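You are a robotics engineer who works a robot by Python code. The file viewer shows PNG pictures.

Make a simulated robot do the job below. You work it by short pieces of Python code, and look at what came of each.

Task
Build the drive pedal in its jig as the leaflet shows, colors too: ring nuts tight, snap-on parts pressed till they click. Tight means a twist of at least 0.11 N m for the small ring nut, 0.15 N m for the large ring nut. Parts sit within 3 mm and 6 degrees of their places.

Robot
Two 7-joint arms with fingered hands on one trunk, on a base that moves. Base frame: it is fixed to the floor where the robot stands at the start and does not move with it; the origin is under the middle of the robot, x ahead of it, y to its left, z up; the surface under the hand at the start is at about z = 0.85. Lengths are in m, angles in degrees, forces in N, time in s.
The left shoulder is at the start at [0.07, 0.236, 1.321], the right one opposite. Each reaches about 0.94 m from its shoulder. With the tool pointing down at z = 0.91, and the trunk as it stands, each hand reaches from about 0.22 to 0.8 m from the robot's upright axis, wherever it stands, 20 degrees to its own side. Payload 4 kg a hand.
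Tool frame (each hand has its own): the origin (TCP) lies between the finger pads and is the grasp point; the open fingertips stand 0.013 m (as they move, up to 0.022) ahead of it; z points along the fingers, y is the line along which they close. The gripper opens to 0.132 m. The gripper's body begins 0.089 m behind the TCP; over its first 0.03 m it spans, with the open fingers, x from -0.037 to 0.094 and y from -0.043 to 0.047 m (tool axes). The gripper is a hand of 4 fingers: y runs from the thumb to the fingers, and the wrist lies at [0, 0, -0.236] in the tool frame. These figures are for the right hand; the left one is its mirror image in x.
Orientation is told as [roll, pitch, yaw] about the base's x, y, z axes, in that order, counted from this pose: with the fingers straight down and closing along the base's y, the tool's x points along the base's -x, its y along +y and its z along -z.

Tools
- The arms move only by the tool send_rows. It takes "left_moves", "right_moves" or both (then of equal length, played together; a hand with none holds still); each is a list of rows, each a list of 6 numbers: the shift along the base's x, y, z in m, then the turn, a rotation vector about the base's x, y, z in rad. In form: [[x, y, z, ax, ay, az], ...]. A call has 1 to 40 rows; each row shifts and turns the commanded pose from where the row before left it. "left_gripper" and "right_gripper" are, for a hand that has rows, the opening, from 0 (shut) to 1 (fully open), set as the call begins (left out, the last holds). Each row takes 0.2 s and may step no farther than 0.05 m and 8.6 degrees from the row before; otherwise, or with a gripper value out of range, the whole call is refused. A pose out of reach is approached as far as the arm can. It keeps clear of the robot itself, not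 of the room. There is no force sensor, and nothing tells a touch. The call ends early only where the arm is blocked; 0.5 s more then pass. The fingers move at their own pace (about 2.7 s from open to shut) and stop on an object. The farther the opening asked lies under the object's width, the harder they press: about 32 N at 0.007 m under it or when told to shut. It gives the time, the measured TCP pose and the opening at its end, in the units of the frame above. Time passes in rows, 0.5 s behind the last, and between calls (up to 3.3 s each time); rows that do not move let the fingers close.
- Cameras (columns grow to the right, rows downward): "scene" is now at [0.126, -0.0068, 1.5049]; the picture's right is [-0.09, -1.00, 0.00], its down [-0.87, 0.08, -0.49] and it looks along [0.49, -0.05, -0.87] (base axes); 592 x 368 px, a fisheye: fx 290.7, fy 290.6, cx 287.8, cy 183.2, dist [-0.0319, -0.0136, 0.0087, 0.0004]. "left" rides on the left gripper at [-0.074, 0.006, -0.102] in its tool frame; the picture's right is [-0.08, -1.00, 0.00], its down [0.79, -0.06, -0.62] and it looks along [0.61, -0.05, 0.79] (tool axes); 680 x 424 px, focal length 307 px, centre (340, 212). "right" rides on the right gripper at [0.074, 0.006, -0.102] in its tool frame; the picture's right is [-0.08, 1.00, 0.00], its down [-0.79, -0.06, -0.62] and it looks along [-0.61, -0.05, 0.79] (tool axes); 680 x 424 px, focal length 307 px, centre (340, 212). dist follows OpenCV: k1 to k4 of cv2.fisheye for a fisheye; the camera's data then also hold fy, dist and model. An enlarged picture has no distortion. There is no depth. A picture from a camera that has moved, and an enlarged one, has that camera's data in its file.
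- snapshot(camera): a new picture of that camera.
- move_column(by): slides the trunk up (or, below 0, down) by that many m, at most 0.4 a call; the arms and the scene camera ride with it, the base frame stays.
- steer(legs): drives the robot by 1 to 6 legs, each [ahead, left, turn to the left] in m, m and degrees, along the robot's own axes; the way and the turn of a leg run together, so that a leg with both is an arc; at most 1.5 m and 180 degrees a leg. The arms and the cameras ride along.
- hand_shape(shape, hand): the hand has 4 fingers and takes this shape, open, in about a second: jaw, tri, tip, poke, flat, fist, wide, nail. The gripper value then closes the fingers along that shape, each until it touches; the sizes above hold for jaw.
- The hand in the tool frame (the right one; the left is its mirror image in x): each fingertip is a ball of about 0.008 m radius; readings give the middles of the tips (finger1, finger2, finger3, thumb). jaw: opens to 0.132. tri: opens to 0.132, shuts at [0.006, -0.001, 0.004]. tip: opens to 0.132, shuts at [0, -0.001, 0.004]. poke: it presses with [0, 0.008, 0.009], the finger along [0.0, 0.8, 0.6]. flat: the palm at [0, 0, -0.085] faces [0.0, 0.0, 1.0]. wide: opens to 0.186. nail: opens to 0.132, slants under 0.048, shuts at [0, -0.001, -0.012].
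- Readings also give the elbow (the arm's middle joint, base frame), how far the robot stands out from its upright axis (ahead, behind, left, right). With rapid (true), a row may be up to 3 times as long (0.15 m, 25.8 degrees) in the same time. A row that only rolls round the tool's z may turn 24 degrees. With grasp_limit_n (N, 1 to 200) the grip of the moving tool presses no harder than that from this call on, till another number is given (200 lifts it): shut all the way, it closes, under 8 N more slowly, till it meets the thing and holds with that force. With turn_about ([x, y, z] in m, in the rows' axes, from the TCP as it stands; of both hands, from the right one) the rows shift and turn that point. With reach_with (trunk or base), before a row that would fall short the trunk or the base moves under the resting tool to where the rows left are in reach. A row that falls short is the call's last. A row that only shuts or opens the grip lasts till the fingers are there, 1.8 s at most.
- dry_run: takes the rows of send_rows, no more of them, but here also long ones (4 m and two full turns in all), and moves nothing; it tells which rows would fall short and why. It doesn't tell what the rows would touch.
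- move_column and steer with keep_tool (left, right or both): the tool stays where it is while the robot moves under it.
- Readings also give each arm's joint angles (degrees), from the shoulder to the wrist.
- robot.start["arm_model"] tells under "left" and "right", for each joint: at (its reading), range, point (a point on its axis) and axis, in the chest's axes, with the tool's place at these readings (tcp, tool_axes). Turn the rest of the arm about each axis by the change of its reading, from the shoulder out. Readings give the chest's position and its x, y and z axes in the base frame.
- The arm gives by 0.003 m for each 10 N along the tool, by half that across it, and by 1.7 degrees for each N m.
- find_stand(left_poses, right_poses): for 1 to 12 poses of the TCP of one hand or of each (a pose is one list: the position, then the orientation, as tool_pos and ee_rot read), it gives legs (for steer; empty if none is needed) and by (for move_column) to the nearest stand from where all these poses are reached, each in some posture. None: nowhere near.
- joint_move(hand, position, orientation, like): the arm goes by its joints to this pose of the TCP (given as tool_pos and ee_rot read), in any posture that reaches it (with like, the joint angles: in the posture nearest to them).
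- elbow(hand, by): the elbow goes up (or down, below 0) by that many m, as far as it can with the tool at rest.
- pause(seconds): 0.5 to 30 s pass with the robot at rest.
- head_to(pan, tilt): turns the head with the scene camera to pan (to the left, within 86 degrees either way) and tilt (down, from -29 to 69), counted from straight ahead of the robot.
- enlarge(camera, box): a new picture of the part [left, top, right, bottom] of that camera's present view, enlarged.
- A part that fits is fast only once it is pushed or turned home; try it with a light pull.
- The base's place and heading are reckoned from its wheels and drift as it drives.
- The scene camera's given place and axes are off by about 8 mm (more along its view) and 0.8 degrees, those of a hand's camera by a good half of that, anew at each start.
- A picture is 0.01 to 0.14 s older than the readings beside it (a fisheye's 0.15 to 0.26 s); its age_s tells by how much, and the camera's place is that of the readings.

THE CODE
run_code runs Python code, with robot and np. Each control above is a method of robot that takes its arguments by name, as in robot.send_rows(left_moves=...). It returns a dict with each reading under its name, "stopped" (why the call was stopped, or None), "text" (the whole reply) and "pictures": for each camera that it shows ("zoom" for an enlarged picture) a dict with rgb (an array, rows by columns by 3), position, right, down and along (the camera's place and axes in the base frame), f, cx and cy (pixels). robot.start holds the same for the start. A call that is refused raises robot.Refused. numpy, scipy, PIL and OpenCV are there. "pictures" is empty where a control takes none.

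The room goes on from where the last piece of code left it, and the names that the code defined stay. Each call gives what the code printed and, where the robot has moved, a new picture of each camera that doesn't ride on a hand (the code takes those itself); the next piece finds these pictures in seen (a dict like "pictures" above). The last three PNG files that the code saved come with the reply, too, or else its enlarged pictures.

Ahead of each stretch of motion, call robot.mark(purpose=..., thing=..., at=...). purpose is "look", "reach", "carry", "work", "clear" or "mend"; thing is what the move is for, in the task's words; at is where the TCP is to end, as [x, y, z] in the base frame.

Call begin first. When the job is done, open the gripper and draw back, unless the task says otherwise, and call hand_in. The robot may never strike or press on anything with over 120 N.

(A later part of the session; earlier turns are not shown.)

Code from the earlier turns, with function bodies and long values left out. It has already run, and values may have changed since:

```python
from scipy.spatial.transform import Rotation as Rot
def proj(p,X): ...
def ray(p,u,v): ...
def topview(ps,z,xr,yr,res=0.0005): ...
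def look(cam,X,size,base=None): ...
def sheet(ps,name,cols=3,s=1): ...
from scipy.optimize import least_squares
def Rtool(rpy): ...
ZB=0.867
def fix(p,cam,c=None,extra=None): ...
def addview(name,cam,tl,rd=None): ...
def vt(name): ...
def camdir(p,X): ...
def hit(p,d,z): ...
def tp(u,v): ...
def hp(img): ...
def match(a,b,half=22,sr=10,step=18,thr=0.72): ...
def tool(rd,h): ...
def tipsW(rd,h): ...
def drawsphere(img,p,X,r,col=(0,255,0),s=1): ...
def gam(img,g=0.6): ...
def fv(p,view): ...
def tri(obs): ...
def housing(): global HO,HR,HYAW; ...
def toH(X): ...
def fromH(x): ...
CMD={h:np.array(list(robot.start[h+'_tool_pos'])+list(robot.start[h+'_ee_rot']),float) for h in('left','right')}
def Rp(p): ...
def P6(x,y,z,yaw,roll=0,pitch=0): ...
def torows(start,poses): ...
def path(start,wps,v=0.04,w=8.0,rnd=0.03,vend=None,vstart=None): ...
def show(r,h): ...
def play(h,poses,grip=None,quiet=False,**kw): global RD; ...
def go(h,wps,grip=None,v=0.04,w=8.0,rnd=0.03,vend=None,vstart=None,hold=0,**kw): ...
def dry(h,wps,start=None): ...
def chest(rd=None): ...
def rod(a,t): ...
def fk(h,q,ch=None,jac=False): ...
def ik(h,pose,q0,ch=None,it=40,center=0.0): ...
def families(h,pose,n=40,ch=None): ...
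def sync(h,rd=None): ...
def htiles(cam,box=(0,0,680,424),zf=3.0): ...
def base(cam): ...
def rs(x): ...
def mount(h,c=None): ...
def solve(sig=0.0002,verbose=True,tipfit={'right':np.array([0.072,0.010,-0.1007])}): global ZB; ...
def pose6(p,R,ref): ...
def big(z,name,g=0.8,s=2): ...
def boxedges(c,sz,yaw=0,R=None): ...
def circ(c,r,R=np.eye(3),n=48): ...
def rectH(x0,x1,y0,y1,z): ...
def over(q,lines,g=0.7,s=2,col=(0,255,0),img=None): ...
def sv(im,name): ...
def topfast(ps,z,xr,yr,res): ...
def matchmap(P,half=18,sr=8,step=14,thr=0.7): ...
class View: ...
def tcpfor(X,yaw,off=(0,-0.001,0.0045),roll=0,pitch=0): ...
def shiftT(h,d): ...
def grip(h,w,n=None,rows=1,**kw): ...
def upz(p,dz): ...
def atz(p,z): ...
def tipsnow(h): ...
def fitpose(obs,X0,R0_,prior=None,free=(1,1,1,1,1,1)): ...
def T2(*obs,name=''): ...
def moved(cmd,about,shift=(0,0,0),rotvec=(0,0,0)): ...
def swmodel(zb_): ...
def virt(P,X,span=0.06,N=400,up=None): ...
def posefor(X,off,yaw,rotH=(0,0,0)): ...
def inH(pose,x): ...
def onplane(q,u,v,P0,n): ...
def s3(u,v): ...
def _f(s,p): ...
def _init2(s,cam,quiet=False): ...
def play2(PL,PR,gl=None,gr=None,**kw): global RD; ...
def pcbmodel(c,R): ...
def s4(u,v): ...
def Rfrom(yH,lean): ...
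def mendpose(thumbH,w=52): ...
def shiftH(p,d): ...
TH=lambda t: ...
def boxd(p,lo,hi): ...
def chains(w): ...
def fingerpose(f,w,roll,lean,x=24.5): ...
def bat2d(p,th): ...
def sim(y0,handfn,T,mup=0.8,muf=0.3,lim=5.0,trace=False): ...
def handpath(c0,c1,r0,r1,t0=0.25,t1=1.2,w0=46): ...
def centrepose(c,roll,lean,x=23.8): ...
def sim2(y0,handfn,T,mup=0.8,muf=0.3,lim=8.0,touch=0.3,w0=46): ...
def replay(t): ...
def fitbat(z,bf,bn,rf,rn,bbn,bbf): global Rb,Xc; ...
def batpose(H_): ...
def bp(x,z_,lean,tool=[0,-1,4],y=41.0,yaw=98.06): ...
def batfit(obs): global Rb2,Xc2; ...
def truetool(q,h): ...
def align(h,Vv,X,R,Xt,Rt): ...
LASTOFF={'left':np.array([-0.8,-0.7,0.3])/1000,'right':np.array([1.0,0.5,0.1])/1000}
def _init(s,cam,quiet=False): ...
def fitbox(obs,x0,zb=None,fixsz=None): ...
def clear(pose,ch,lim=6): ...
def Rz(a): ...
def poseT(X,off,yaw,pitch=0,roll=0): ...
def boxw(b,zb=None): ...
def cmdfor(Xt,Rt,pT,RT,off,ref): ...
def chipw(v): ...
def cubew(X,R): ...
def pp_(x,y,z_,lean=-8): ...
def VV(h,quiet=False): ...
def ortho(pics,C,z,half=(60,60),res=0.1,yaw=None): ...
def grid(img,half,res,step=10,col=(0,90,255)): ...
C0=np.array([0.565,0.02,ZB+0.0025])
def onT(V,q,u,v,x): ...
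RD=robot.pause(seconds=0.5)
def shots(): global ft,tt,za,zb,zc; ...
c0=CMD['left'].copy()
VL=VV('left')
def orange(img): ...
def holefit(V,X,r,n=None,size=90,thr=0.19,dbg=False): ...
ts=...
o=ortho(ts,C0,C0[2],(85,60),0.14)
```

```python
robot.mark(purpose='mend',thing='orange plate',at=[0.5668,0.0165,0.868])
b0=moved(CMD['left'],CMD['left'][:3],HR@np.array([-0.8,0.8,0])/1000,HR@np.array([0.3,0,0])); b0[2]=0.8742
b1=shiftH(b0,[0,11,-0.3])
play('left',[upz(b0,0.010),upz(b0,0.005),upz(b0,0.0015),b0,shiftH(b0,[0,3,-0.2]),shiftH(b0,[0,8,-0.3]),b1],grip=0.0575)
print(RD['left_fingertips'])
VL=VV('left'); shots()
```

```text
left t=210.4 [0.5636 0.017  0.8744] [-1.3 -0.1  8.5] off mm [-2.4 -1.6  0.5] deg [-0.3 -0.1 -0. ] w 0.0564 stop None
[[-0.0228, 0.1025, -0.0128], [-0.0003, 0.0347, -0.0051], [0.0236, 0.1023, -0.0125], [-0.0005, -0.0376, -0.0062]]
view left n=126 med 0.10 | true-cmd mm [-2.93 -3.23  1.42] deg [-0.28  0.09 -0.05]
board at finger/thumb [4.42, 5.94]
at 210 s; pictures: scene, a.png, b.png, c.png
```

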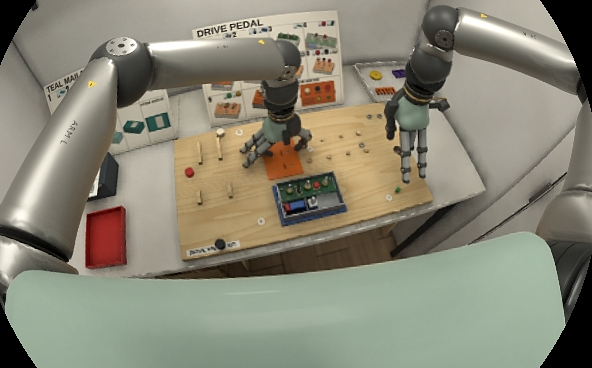

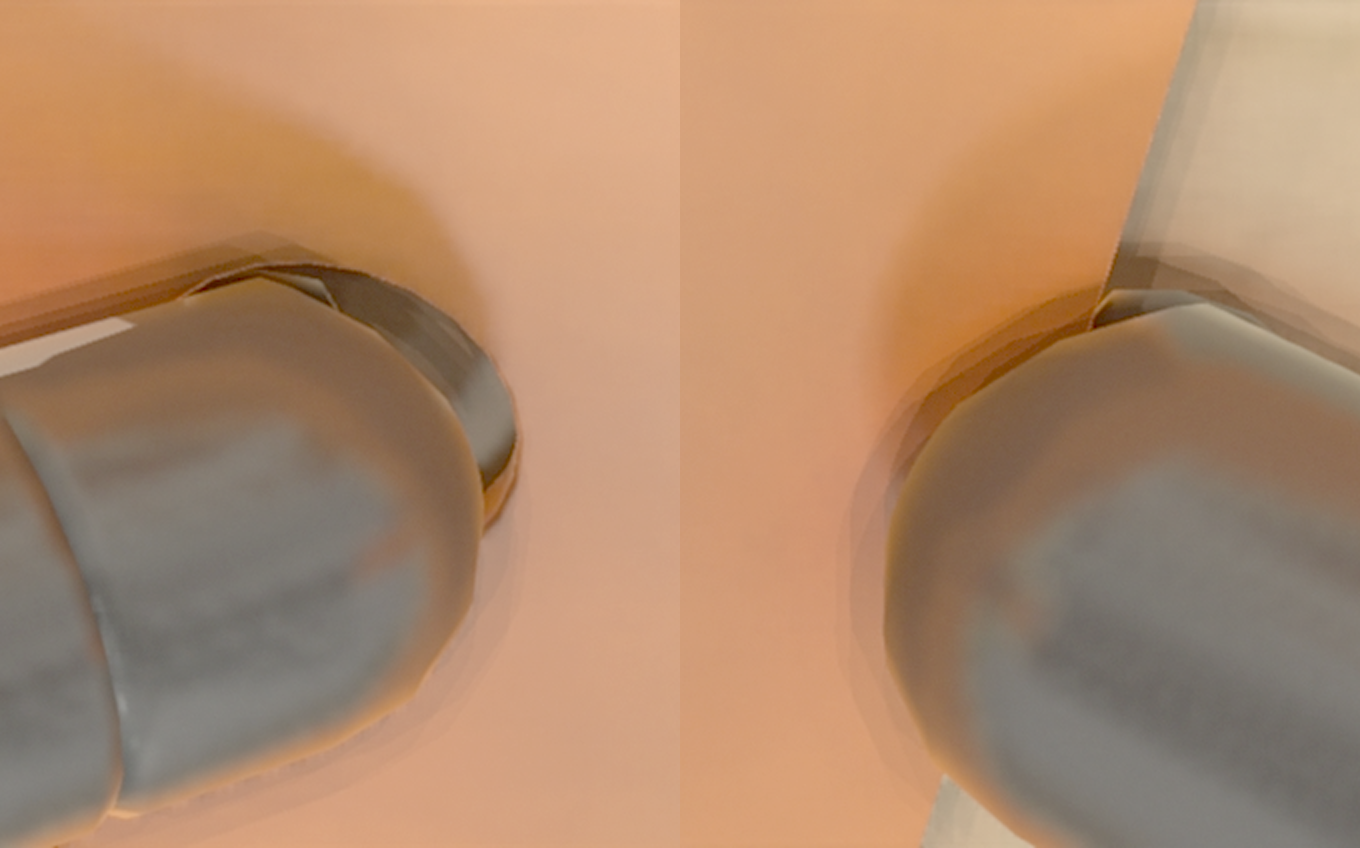

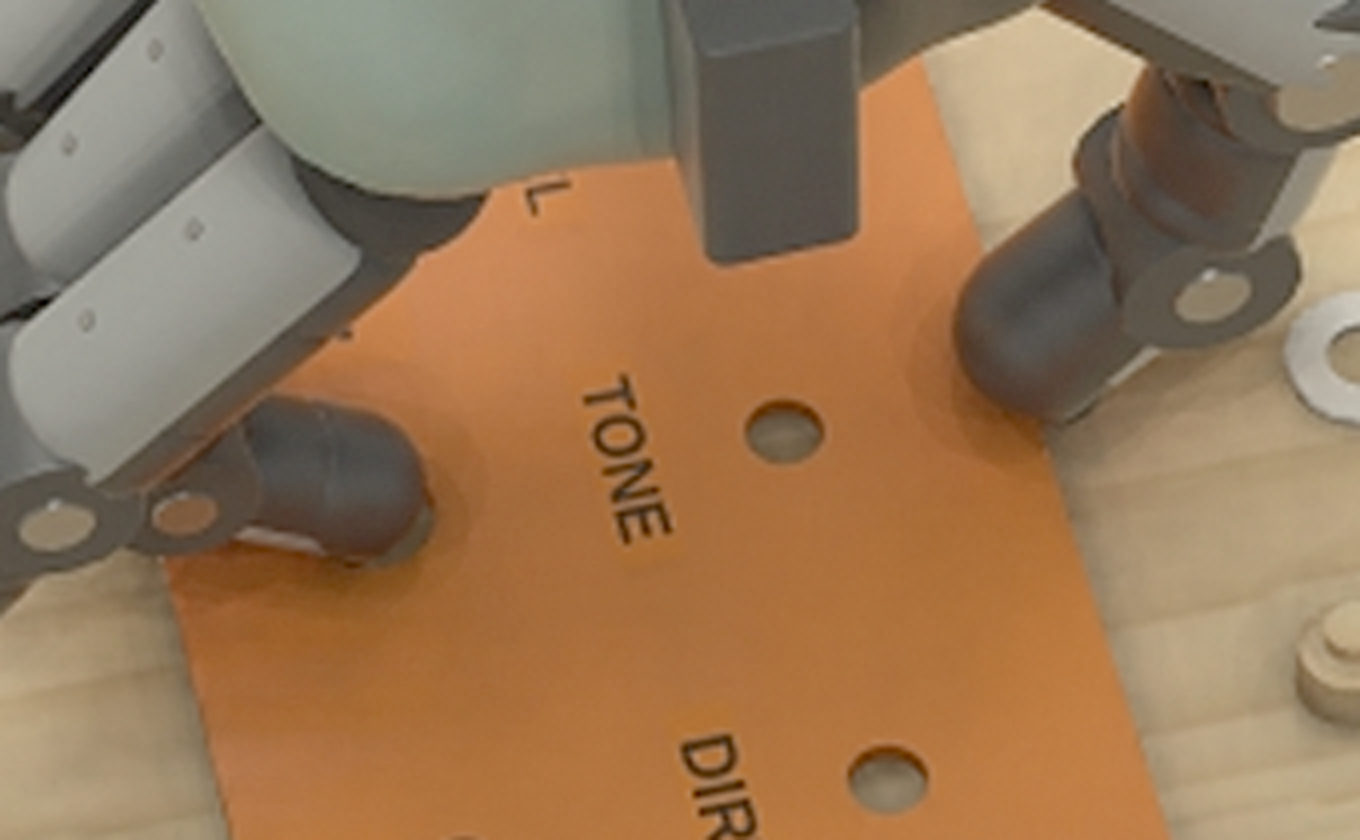

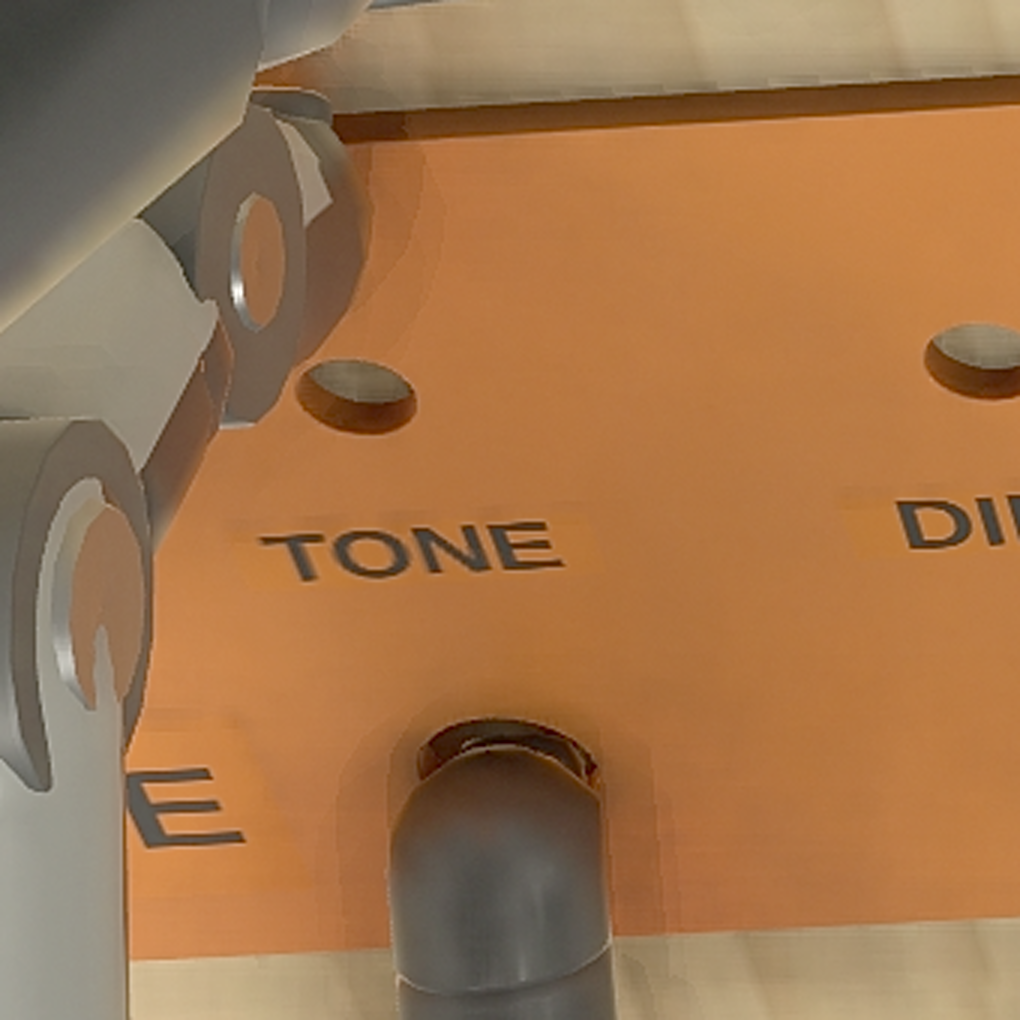

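```python
c0=shiftH(CMD['left'],[0.4,-0.8,0])
play('left',[upz(c0,-0.0028)])
play('left',[upz(c0,-0.0052),upz(c0,-0.006),upz(c0,-0.006)],grip=0.047,grasp_limit_n=7)
print(RD['left_fingertips'])
LASTOFF['left']=np.array([-0.0029,-0.0015,0.0]); VL=VV('left'); shots()
```

```text
left t=211.1 [0.5629 0.0171 0.8758] [-1.2 -0.1  8.5] off mm [-3.6 -0.8  4.7] deg [-0.2 -0.1 -0. ] w 0.0567 stop None
left t=212.2 [0.5634 0.0183 0.8727] [-0.9 -0.1  8.5] off mm [-3.1  0.4  4.8] deg [ 0.1 -0.1 -0. ] w 0.053 stop None
[[-0.0232, 0.0951, -0.0051], [0.0011, 0.0344, -0.0068], [0.0221, 0.0959, -0.0065], [-0.0006, -0.0375, -0.0097]]
view left n=111 med 0.10 | true-cmd mm [-3.18 -1.32  4.5 ] deg [ 0.2   0.03 -0.  ]
board at finger/thumb [1.78, 2.73]
at 212 s; pictures: scene, a.png, b.png, c.png
```

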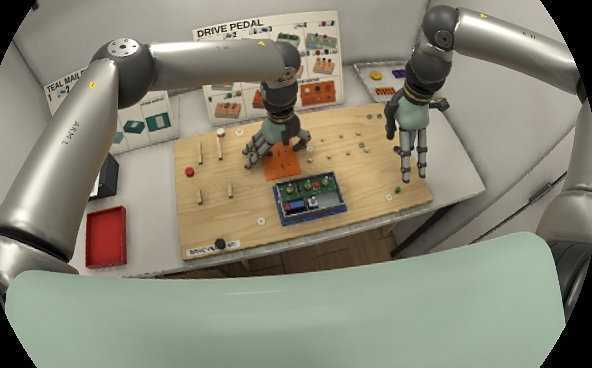

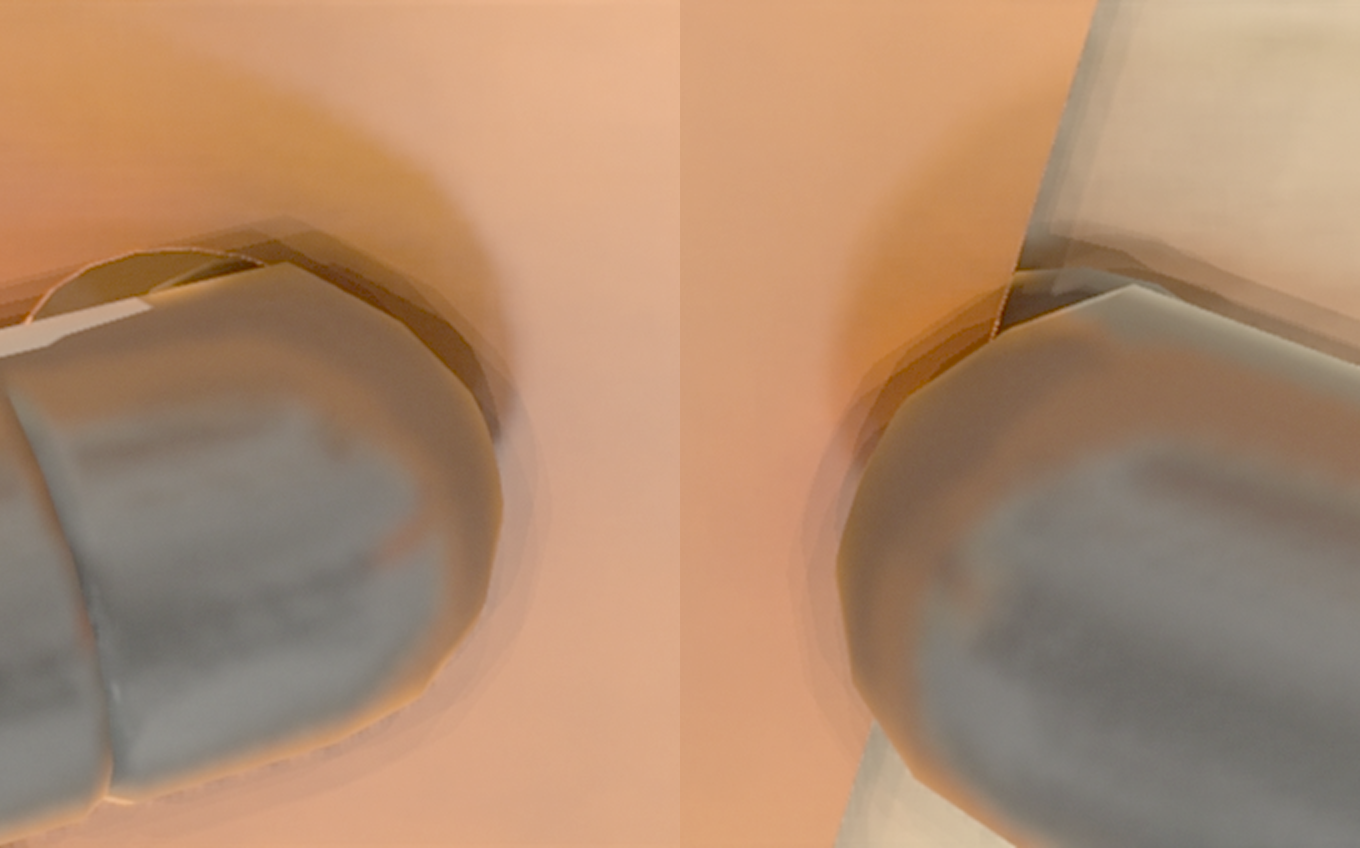

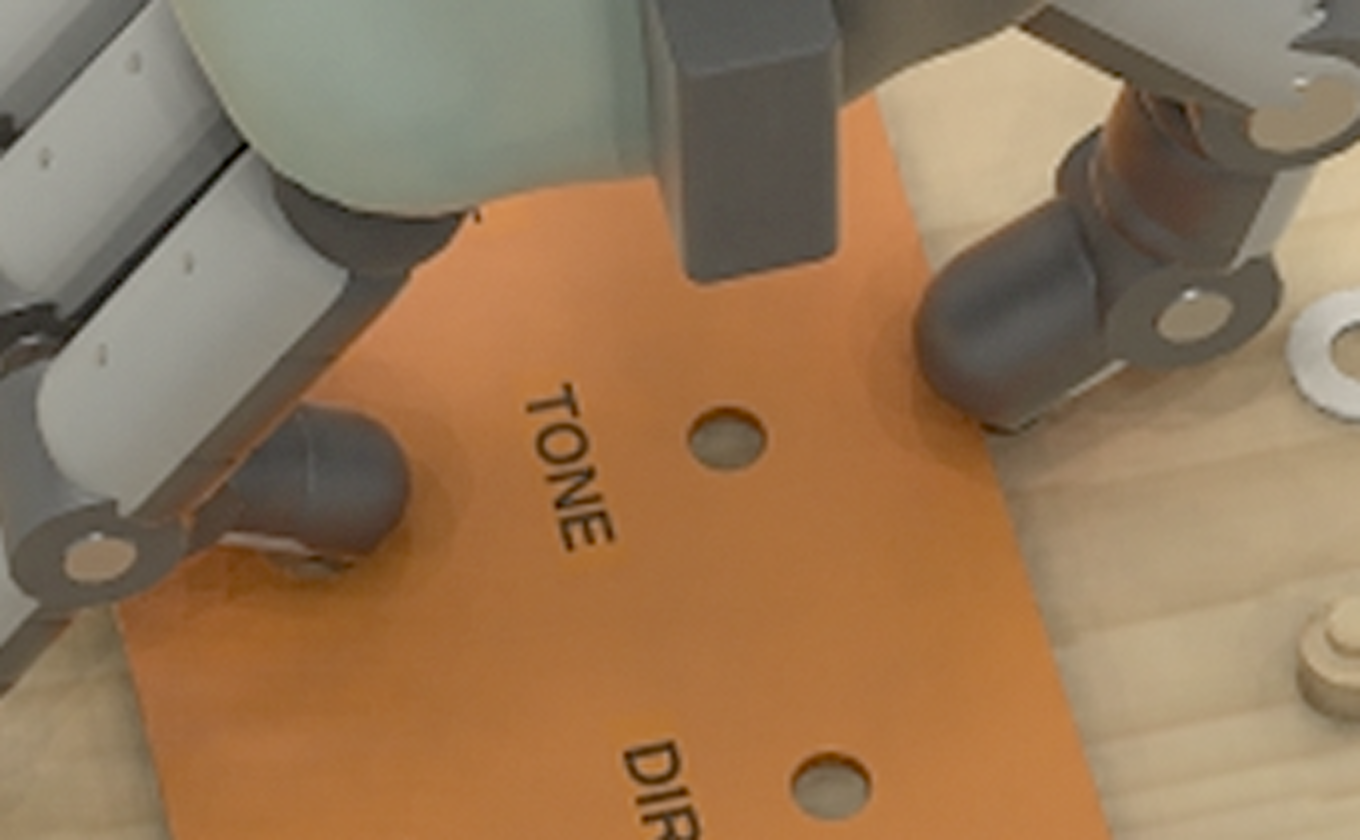

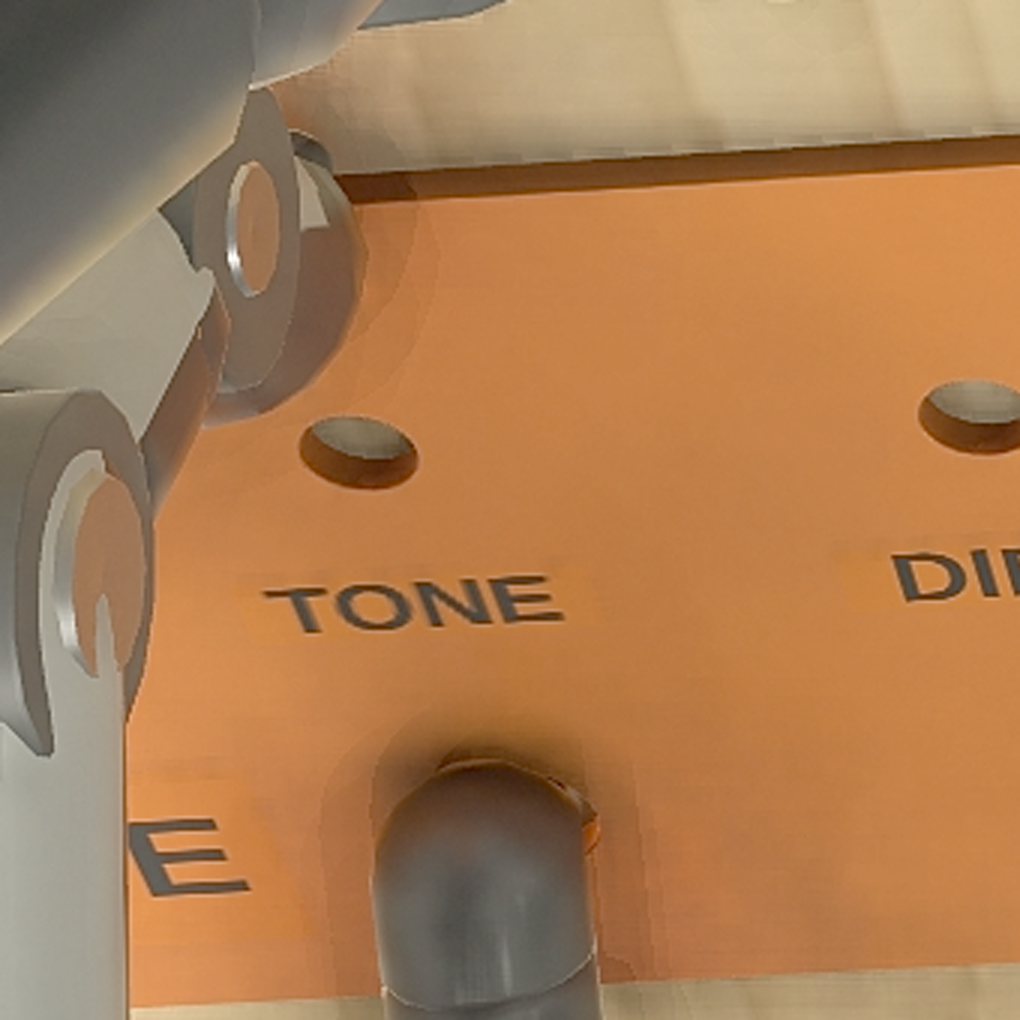

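```python
robot.mark(purpose='carry',thing='orange plate',at=[0.4237,-0.0364,0.935])
c0=CMD['left'].copy()
play('left',[upz(c0,z) for z in(0.004,0.008,0.014,0.020)])
print(RD['left_fingertips'])
VL=VV('left'); shots()
```

```text
left t=213.7 [0.5642 0.0181 0.887 ] [-1.3  0.   8.5] off mm [-2.3  0.2 -0.9] deg [-0.3 -0.  -0. ] w 0.0535 stop None
[[-0.0231, 0.0805, 0.0026], [0.0011, 0.0344, -0.0068], [0.0221, 0.0886, -0.0012], [-0.0002, -0.0364, -0.0094]]
view left n=164 med 0.10 | true-cmd mm [-2.38 -1.13 -0.33] deg [-0.15  0.08  0.02]
board at finger/thumb [16.75, 18.11]
at 214 s; pictures: scene, a.png, b.png, c.png
```

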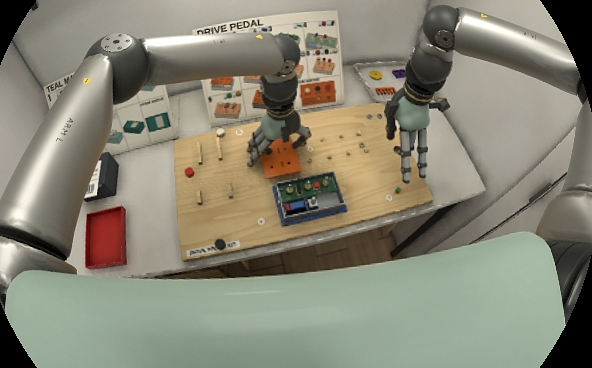

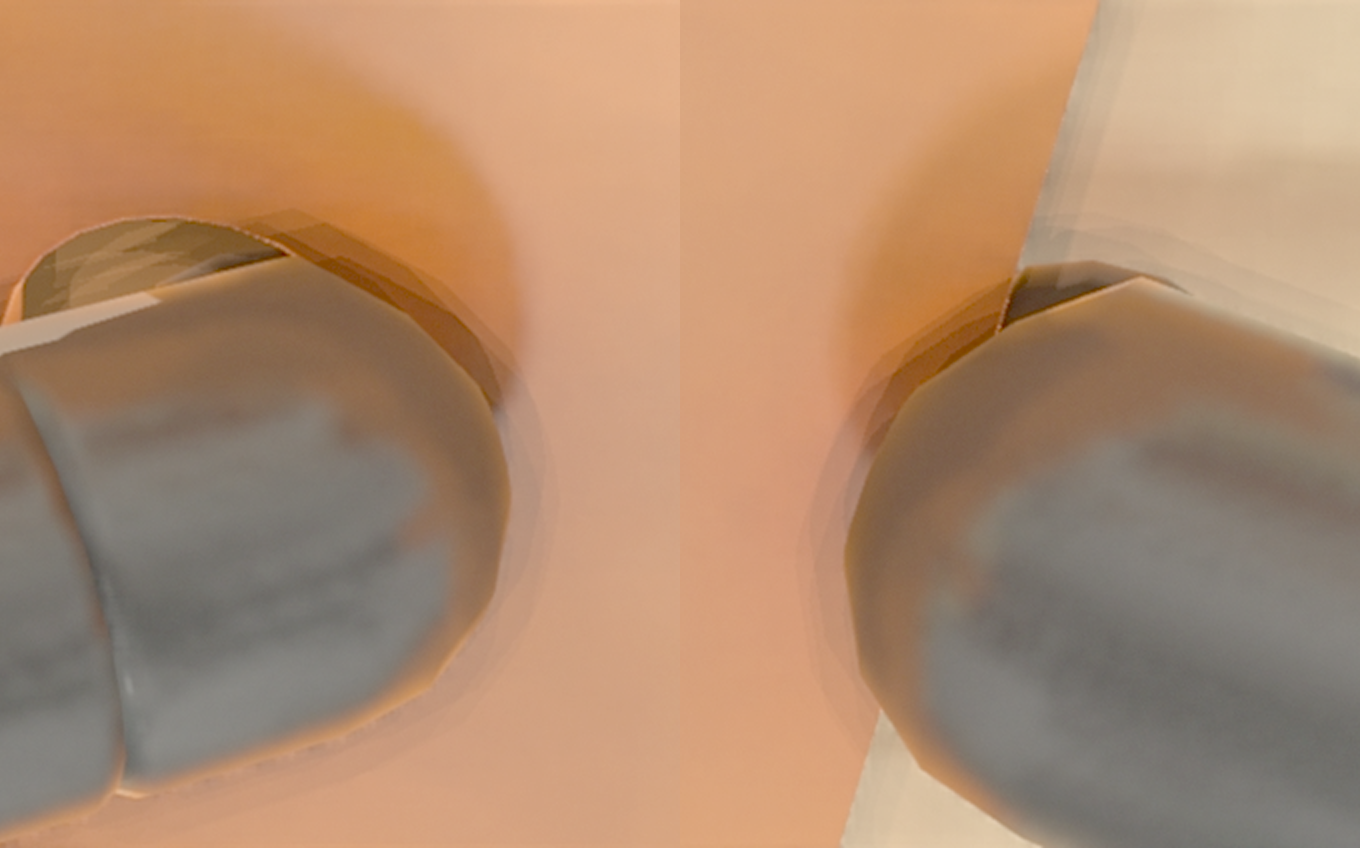

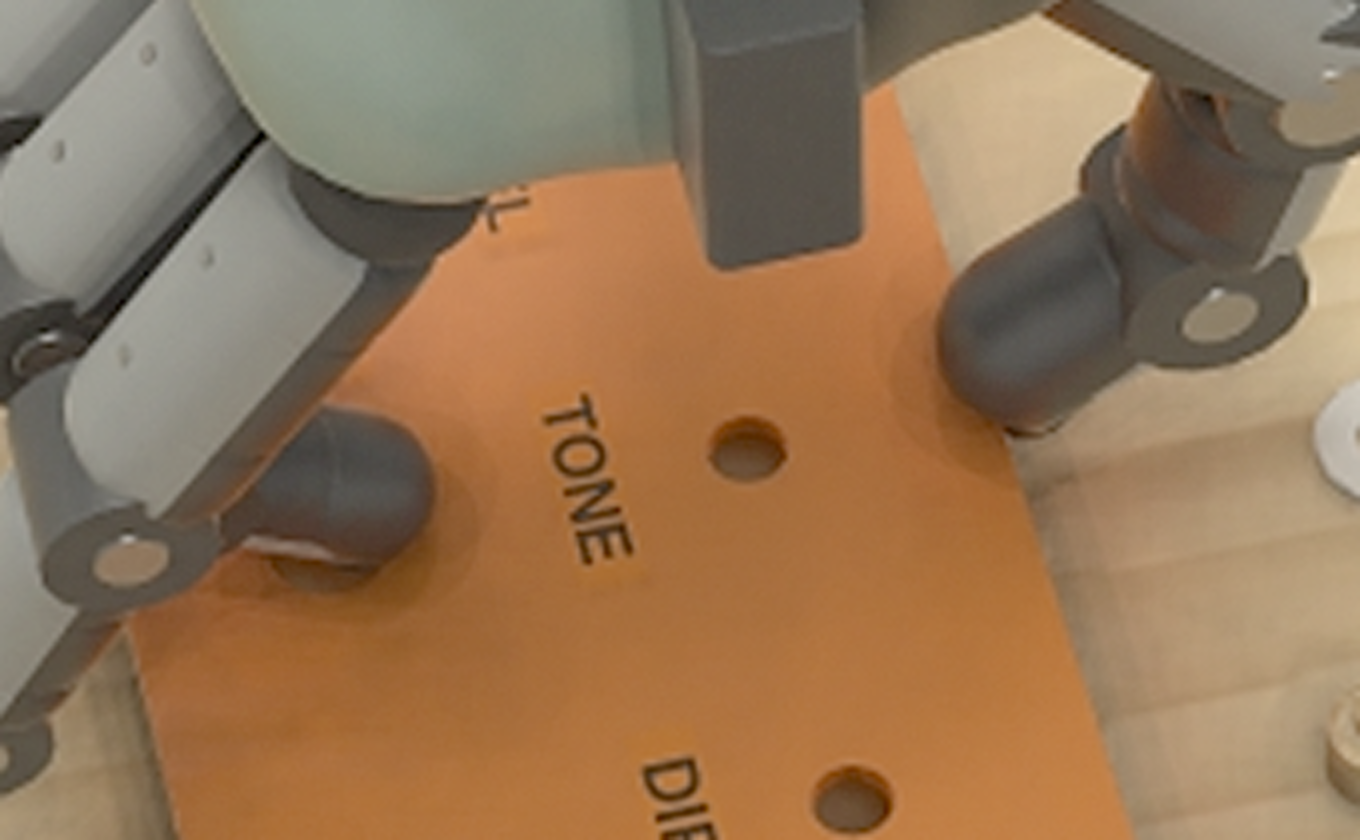

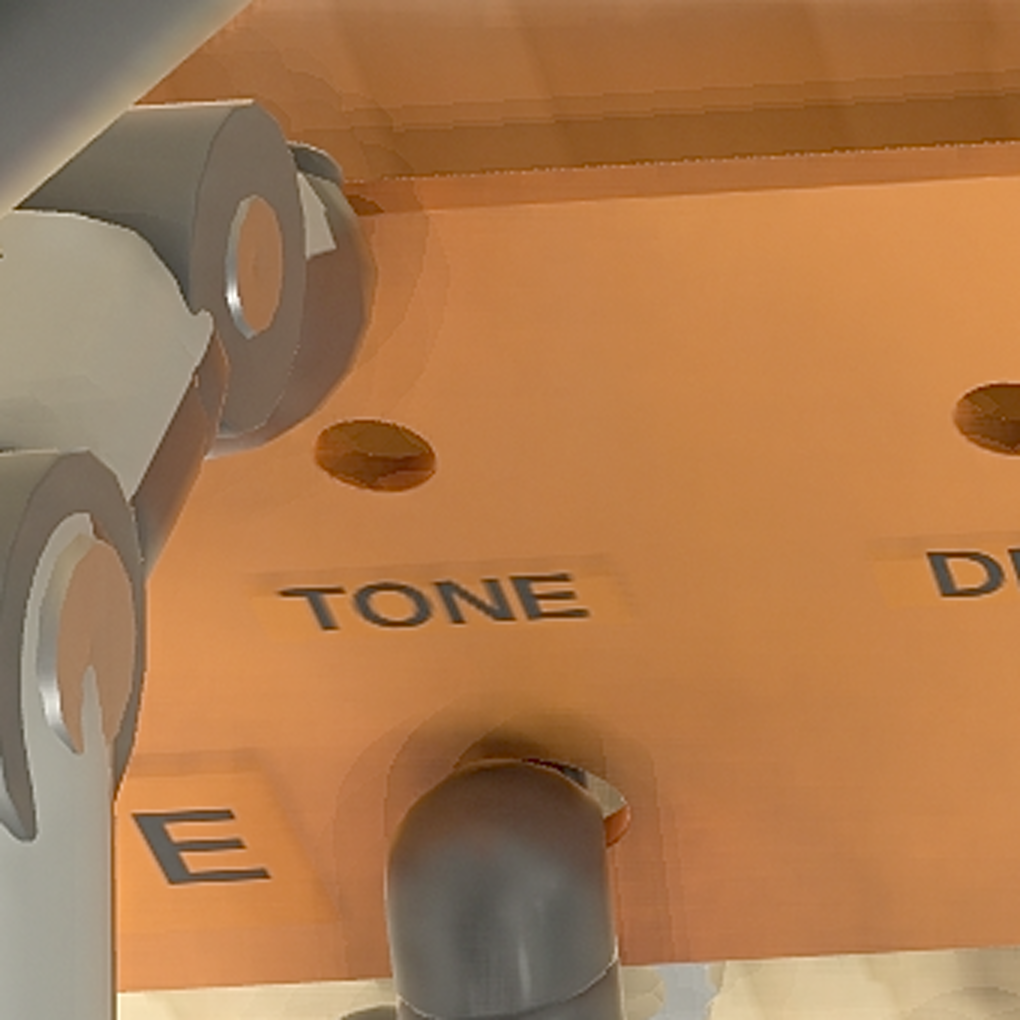

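```python
from scipy.ndimage import map_coordinates,gaussian_filter
PH=dict(big=(-23.85,0,6.55),p0=(19.85,0,4.15),pL=(19.85,43.85,4.15),pR=(19.85,-43.85,4.15),led=(-23.8,-43.85,3.3))
def platepts(nh=28,ne=30):
    P=[];N=[]
    for x,y,r in PH.values():
        for a_ in np.linspace(0,2*np.pi,nh,endpoint=False):
            P.append([x+r*np.cos(a_),y+r*np.sin(a_),0]);N.append([-np.cos(a_),-np.sin(a_),0])
    for s_ in(1,-1):
        for y in np.linspace(-70,70,ne): P.append([s_*45.7,y,0]);N.append([s_,0,0])
        for x in np.linspace(-43,43,int(ne*0.7)): P.append([x,s_*72.5,0]);N.append([0,s_,0])
    return np.array(P)/1000,np.array(N,float)
def platelines(X,R):
    L=[X+(circ([x/1000,y/1000,0],r/1000))@R.T for x,y,r in PH.values()]
    L.append(X+np.array([[45.7,72.5,0],[45.7,-72.5,0],[-45.7,-72.5,0],[-45.7,72.5,0],[45.7,72.5,0]])/1000@R.T); return L
def platefit(pics,X,R,srs=(2.0,1.2,0.7,0.5),quiet=False):
    P,N=platepts(); ims=[gaussian_filter(np.log(p['rgb'].astype(float)+12),(0.8,0.8,0)) for p in pics]
    for sr in srs:
        obs=[]; W=X+P@R.T; NW=N@R.T; ts_=np.arange(-sr,sr+1e-6,0.05)/1000
        for p,im in zip(pics,ims):
            h,w=im.shape[:2]
            for i in range(len(P)):
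                uv=proj(p,W[i]+np.r_[-(sr+0.6)/1000,ts_][:,None]*NW[i])
                if uv.min()<3 or uv[:,0].max()>w-3 or uv[:,1].max()>h-3: continue
                c_=np.stack([map_coordinates(im[...,k],[uv[:,1]-0.5,uv[:,0]-0.5],order=1) for k in range(3)],1)
                if c_[0,0]-c_[0,1]<0.42 or c_[0,0]<np.log(95): continue
                g_=np.linalg.norm(c_[5:]-c_[1:-4],axis=1); 
                if g_.max()<0.07: continue
                # first strong edge from the inside
                k=[j for j in range(1,len(g_)-1) if g_[j]>=g_[j-1] and g_[j]>=g_[j+1] and g_[j]>max(0.06,0.35*g_.max())]
                if not k: continue
                obs.append((p,i,uv[k[0]+3]))
        def un(x): return X+x[:3],Rot.from_rotvec(x[3:]).as_matrix()@R
        D=np.array([ray(p,*uv) for p,i,uv in obs]); O=np.array([p['position'] for p,i,uv in obs]); I=np.array([i for p,i,uv in obs])
        def res(x):
            X_,R_=un(x); n=R_[:,2]; H_=O+D*(((X_-O)@n)/(D@n))[:,None]
            return np.r_[(((H_-X_)@R_-P[I])*N[I]).sum(1)/0.0001,x/np.array([.003]*3+[.05]*3)]
        s_=least_squares(res,np.zeros(6),loss='cauchy',x_scale=1e-3); X,R=un(s_.x)
    if not quiet: print('plate fit n',len(obs),'med mm %.2f'%(np.median(abs(s_.fun[:-6]))*0.1),'H',np.round(toH(X),2),'rot H',np.round(Rot.from_matrix(HR.T@R).as_euler('xyz',degrees=True),2))
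    return X,R
VR=VV('right')
R0p=VL.R@np.array([[0,-1,0],[-1,0,0],[0,0,-1.]]).T  # plate axes in the world: x = -tool y, y = -tool x, z = up
X0p=VL.fromT([0.3,12.3,0.0])
def platepics(V,X,R,size=110,keys=('p0','pL','pR','led','big'),extra=()):
    return [V.z(X+R@np.array([PH[k][0],PH[k][1],0])/1000,size) for k in keys]+[V.z(X+R@np.array([x,y,0])/1000,size) for x,y in extra]
pl=platepics(VL,X0p,R0p,120,extra=[(45,-72),(-45,-72),(45,20)]); pr=platepics(VR,X0p,R0p,72,keys=('pR','led'),extra=[(45,-60)])
Xp,Rp_=platefit(pl+pr,X0p,R0p,srs=(2.5,1.5,1.0,0.6,0.5))
print('in tool',VL.toT(Xp),Rot.from_matrix(R0p.T@Rp_).as_euler('xyz',degrees=True))
ims=[over(p,platelines(Xp,Rp_),0.8,1) for p in [pl[0],pl[1],pl[2],pl[3],pr[0],pr[2]]]
sv(np.vstack([np.hstack(ims[i:i+2]) for i in(0,2,4)]),'a.png')
```

```text
view right n=835 med 0.10 | true-cmd mm [0.61 0.77 0.17] deg [ 0.09 -0.29  0.07]
plate fit n 761 med mm 0.05 H [147.    46.15  16.5 ] rot H [  0.07  -1.38 -89.51]
in tool [-0.6751 13.2014  0.6398] [ 0.1588 -0.2304  0.0234]
at 214 s; pictures: a.png
```

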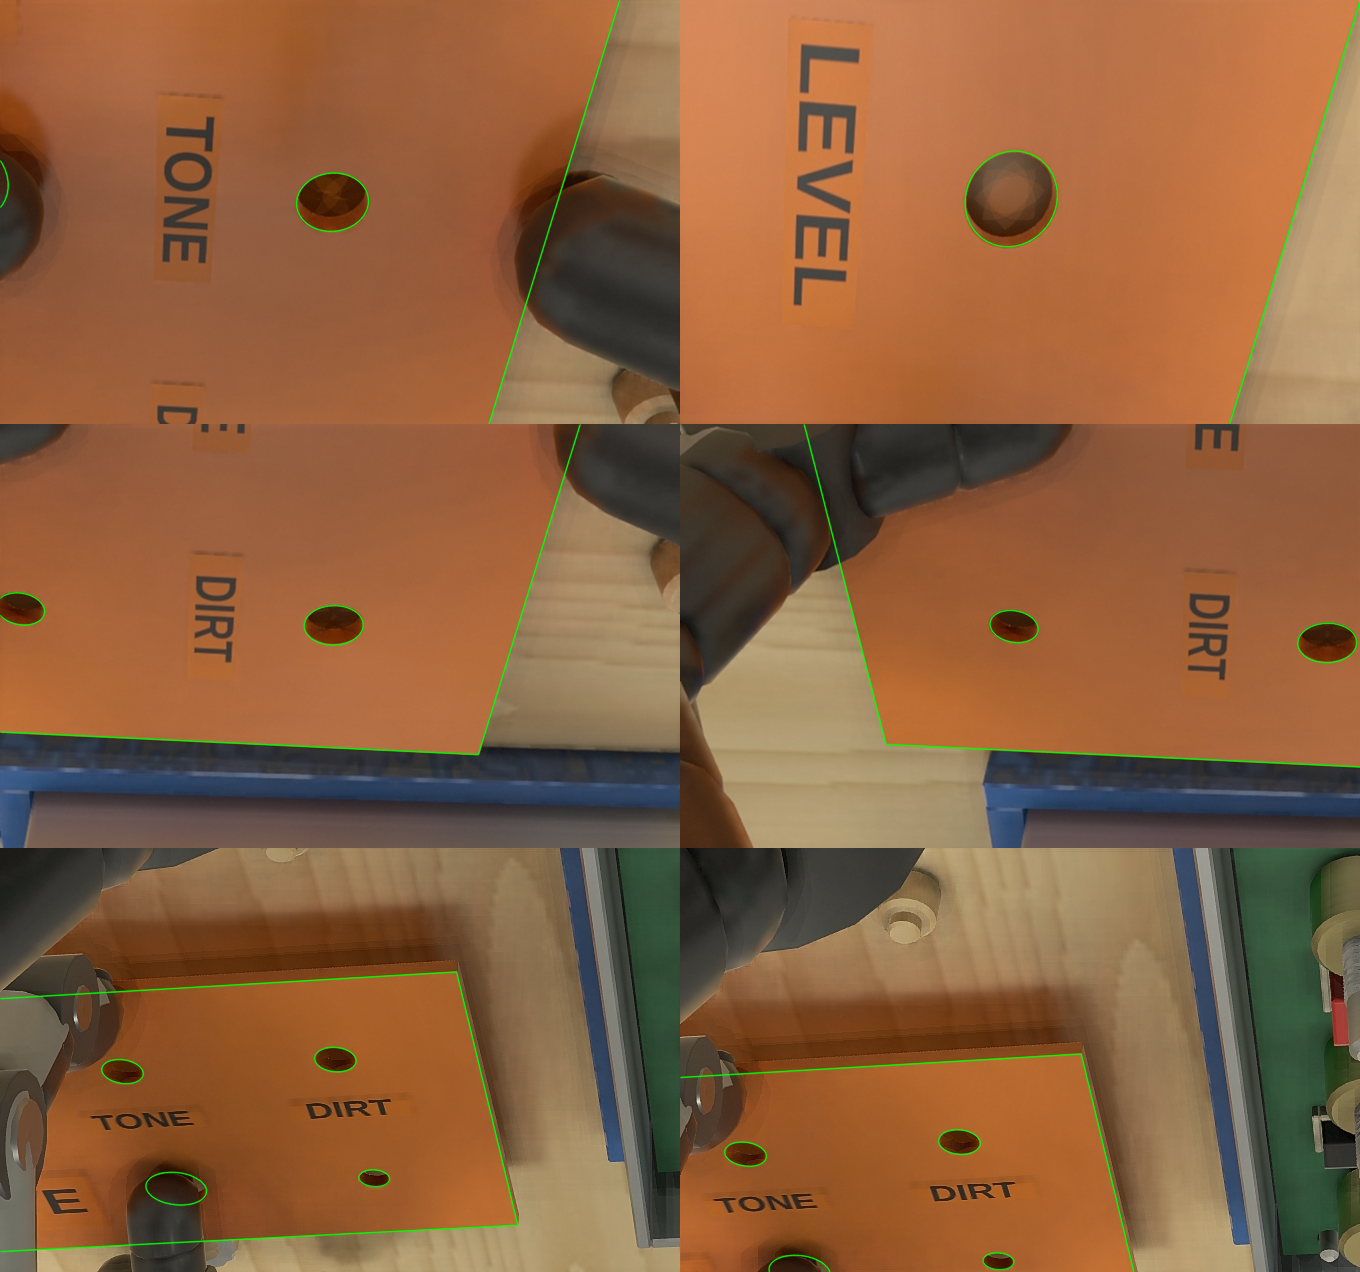

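```python
pT_plate=VL.toT(Xp); RT_plate=VL.R.T@Rp_
SH=dict(pL=(19.9,43.7,56.2,3),p0=(19.9,0,56.2,3),pR=(19.9,-43.7,56.2,3),sw=(-24.4,-0.1,56.1,5))
rows=[];VQ={}
for V,nm in((VL,'L'),(VR,'R')):
    row=[]
    for k,(x,y,z,r) in SH.items():
        X=fromH([x,y,z]); q=virt([V.z(X,72)],X,0.02,330,up=[0,0,1]); VQ[nm+k]=q
        row.append(over(q,[circ(X,(r-1.2)/1000),circ(X-[0,0,0.0012],r/1000)],0.8,1))
    rows.append(np.hstack(row))
sv(np.vstack(rows),'a.png')
```

```text
at 214 s; pictures: a.png
```

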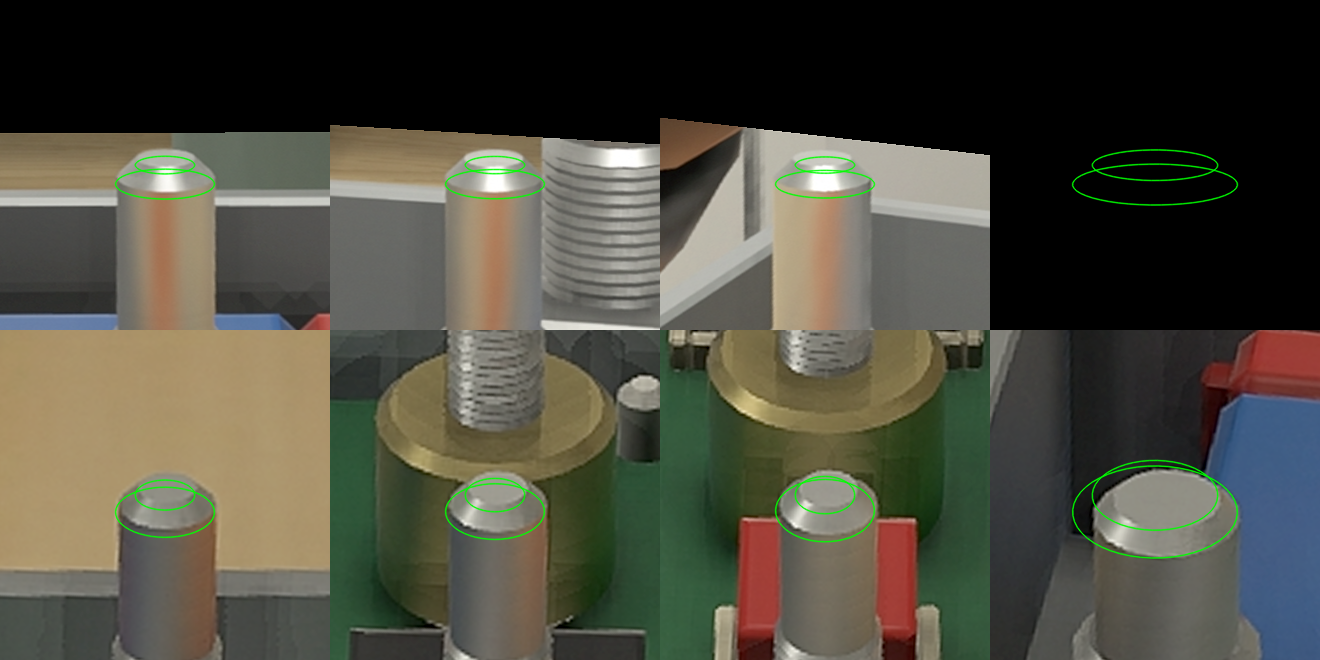

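```python
def platetarget(zmid,tilt=6):
    Rt=HR@Rot.from_euler('y',tilt,degrees=True).as_matrix(); return fromH([20.05,0,zmid])-Rt@np.array([19.85,0,-1.25])/1000,Rt
Xt,Rt=platetarget(60.8)
off=np.array([-0.0011,-0.0021,0]); tg=cmdfor(Xt,Rt,pT_plate,RT_plate,off,P6(0,0,0,98)); print(tg)
c0=CMD['left'].copy()
w1=c0.copy(); w1[2]=ZB+0.080; w1[:2]+=(tg[:2]-c0[:2])*0.08; w1[5]+=14
w2=tg.copy(); w2[2]=ZB+0.082; w2[:2]+=(c0[:2]-tg[:2])*0.04; w2[5]-=3
ps=path(c0,[w1,w2,tg],v=0.016,w=6.5,rnd=0.025,vend=0.004,vstart=0.007)
print(len(ps))
for p in ps:
    R_=Rtool(p[3:]); X_=p[:3]+R_@pT_plate/1000; Rr=R_@RT_plate
    idl=[np.round(toH(p[:3]+R_@np.array([x,78,11])/1000)) for x in(23,-23)]
    cor=[np.round(toH(X_+Rr@np.array([x,y,-2.5])/1000)) for x,y in((45.7,-72.5),(-45.7,-72.5))]
    print(np.round(toH(X_)),round(p[5]),idl,cor)
dry('left',[w1,w2,tg])
```

```text
[ 0.4384 -0.033   0.9335  6.2303  0.1604 98.0522]
18
[148.  47.  26.] 11 [array([121., 110.,  14.]), array([167., 112.,  14.])] [array([77., -2., 24.]), array([73., 89., 22.])]
[144.  46.  40.] 14 [array([114., 108.,  29.]), array([160., 112.,  29.])] [array([77., -7., 38.]), array([68., 84., 36.])]
[141.  45.  55.] 17 [array([107., 105.,  44.]), array([153., 113.,  44.])] [array([ 77., -11.,  53.]), array([62., 79., 51.])]
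[134.  44.  69.] 22 [array([ 96., 101.,  58.]), array([140., 112.,  58.])] [array([ 75., -18.,  67.]), array([53., 70., 66.])]
[124.  41.  77.] 28 [array([80., 94., 66.]), array([123., 110.,  66.])] [array([ 72., -27.,  74.]), array([40., 59., 73.])]
[113.  39.  79.] 34 [array([63., 86., 69.]), array([105., 107.,  69.])] [array([ 69., -35.,  77.]), array([28., 47., 77.])]
[102.  35.  80.] 41 [array([47., 77., 71.]), array([ 86., 102.,  71.])] [array([ 66., -42.,  77.]), array([16., 35., 78.])]
[91. 32. 80.] 47 [array([32., 68., 72.]), array([68., 97., 72.])] [array([ 63., -49.,  77.]), array([ 6., 23., 79.])]
[80. 29. 81.] 53 [array([17., 58., 73.]), array([50., 91., 73.])] [array([ 61., -55.,  77.]), array([-4., 10., 80.])]
[69. 26. 81.] 59 [array([ 3., 48., 74.]), array([32., 84., 74.])] [array([ 59., -60.,  76.]), array([-12.,  -2.,  80.])]
[58. 22. 81.] 65 [array([-10.,  37.,  75.]), array([15., 76., 75.])] [array([ 57., -64.,  76.]), array([-20., -14.,  81.])]
[47. 18. 82.] 72 [array([-22.,  26.,  76.]), array([-1., 67., 76.])] [array([ 55., -67.,  76.]), array([-26., -26.,  82.])]
[36. 15. 82.] 78 [array([-33.,  15.,  77.]), array([-17.,  58.,  77.])] [array([ 54., -69.,  76.]), array([-32., -37.,  83.])]
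[26. 11. 82.] 84 [array([-43.,   4.,  78.]), array([-32.,  48.,  77.])] [array([ 52., -71.,  76.]), array([-36., -48.,  83.])]
[15.  7. 81.] 90 [array([-53.,  -7.,  77.]), array([-46.,  38.,  77.])] [array([ 50., -71.,  74.]), array([-40., -58.,  83.])]
[ 6.  3. 76.] 96 [array([-61., -18.,  73.]), array([-59.,  28.,  73.])] [array([ 48., -71.,  69.]), array([-43., -67.,  78.])]
[ 3.  2. 69.] 97 [array([-63., -20.,  66.]), array([-62.,  26.,  65.])] [array([ 47., -71.,  62.]), array([-43., -69.,  71.])]
[ 2.  2. 64.] 98 [array([-64., -22.,  61.]), array([-64.,  24.,  61.])] [array([ 47., -71.,  57.]), array([-44., -71.,  66.])]
every row is in reach
left fingertips at the last pose, as now bent (base frame): [[0.354, -0.021, 0.938], [0.403, -0.037, 0.943], [0.353, -0.067, 0.943], [0.472, -0.027, 0.938]]
at 214 s; pictures: scene
```

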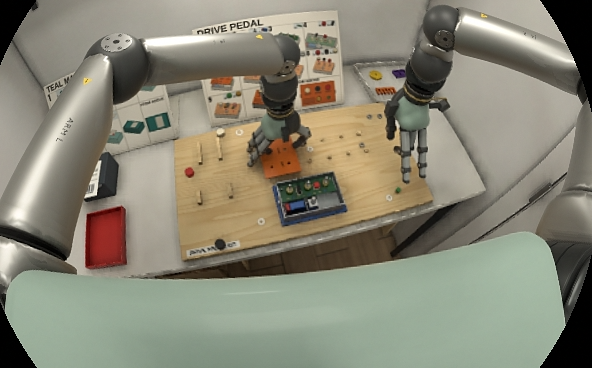

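```python
robot.mark(purpose='carry',thing='orange plate',at=[float(x) for x in upz(tg,-0.007)[:3]])
play('left',ps+[ps[-1]]); print(RD['left_fingertips'])
LASTOFF['left']=off.copy(); VL=VV('left'); VR=VV('right')
def plateview(X0,R0_):
    global pl,pr,Xp,Rp_
    pl=platepics(VL,X0,R0_,110,extra=[(45,-72),(-45,-72),(45,20)]); pr=platepics(VR,X0,R0_,72,keys=('pR','led','p0'),extra=[(45,-65),(-45,-65)])
    Xp,Rp_=platefit(pl+pr,X0,R0_,srs=(2.5,1.5,1.0,0.6,0.5))
    print('in tool',np.round(VL.toT(Xp),2),np.round(Rot.from_matrix(RT_plate.T@VL.R.T@Rp_).as_euler('xyz',degrees=True),2))
    for k in('pL','p0','pR','big'): print(k,'mid',np.round(toH(Xp+Rp_@np.array([PH[k][0],PH[k][1],-1.25])/1000),2))
    ims=[over(p,platelines(Xp,Rp_),0.8,1) for p in [pl[0],pl[1],pl[2],pl[4],pr[0],pr[1]]]
    sv(np.vstack([np.hstack(ims[i:i+2]) for i in(0,2,4)]),'a.png')
plateview(VL.fromT(pT_plate),VL.R@RT_plate)
```

```text
left t=217.8 [ 0.4365 -0.0317  0.9326] [ 6.4  0.2 97.6] off mm [-1.9  1.3 -0.9] deg [ 0.2  0.  -0.5] w 0.0535 stop None
[[-0.0223, 0.0775, 0.0047], [0.0011, 0.0344, -0.0068], [0.0233, 0.0769, 0.0034], [-0.0002, -0.0364, -0.0094]]
view left n=414 med 0.08 | true-cmd mm [-1.33 -1.64 -0.32] deg [ 0.15  0.15 -0.35]
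view right n=754 med 0.10 | true-cmd mm [ 0.72  0.84 -0.1 ] deg [ 0.11 -0.28  0.08]
plate fit n 800 med mm 0.05 H [ 0.25  0.63 63.74] rot H [-0.09  6.08 -0.4 ]
in tool [-0.74 13.22  0.73] [ 0.06 -0.07 -0.04]
pL mid [20.16 44.34 60.32]
p0 mid [19.86  0.49 60.39]
pR mid [ 19.56 -43.36  60.46]
big mid [-23.59   0.8   65.02]
at 218 s; pictures: scene, a.png
```

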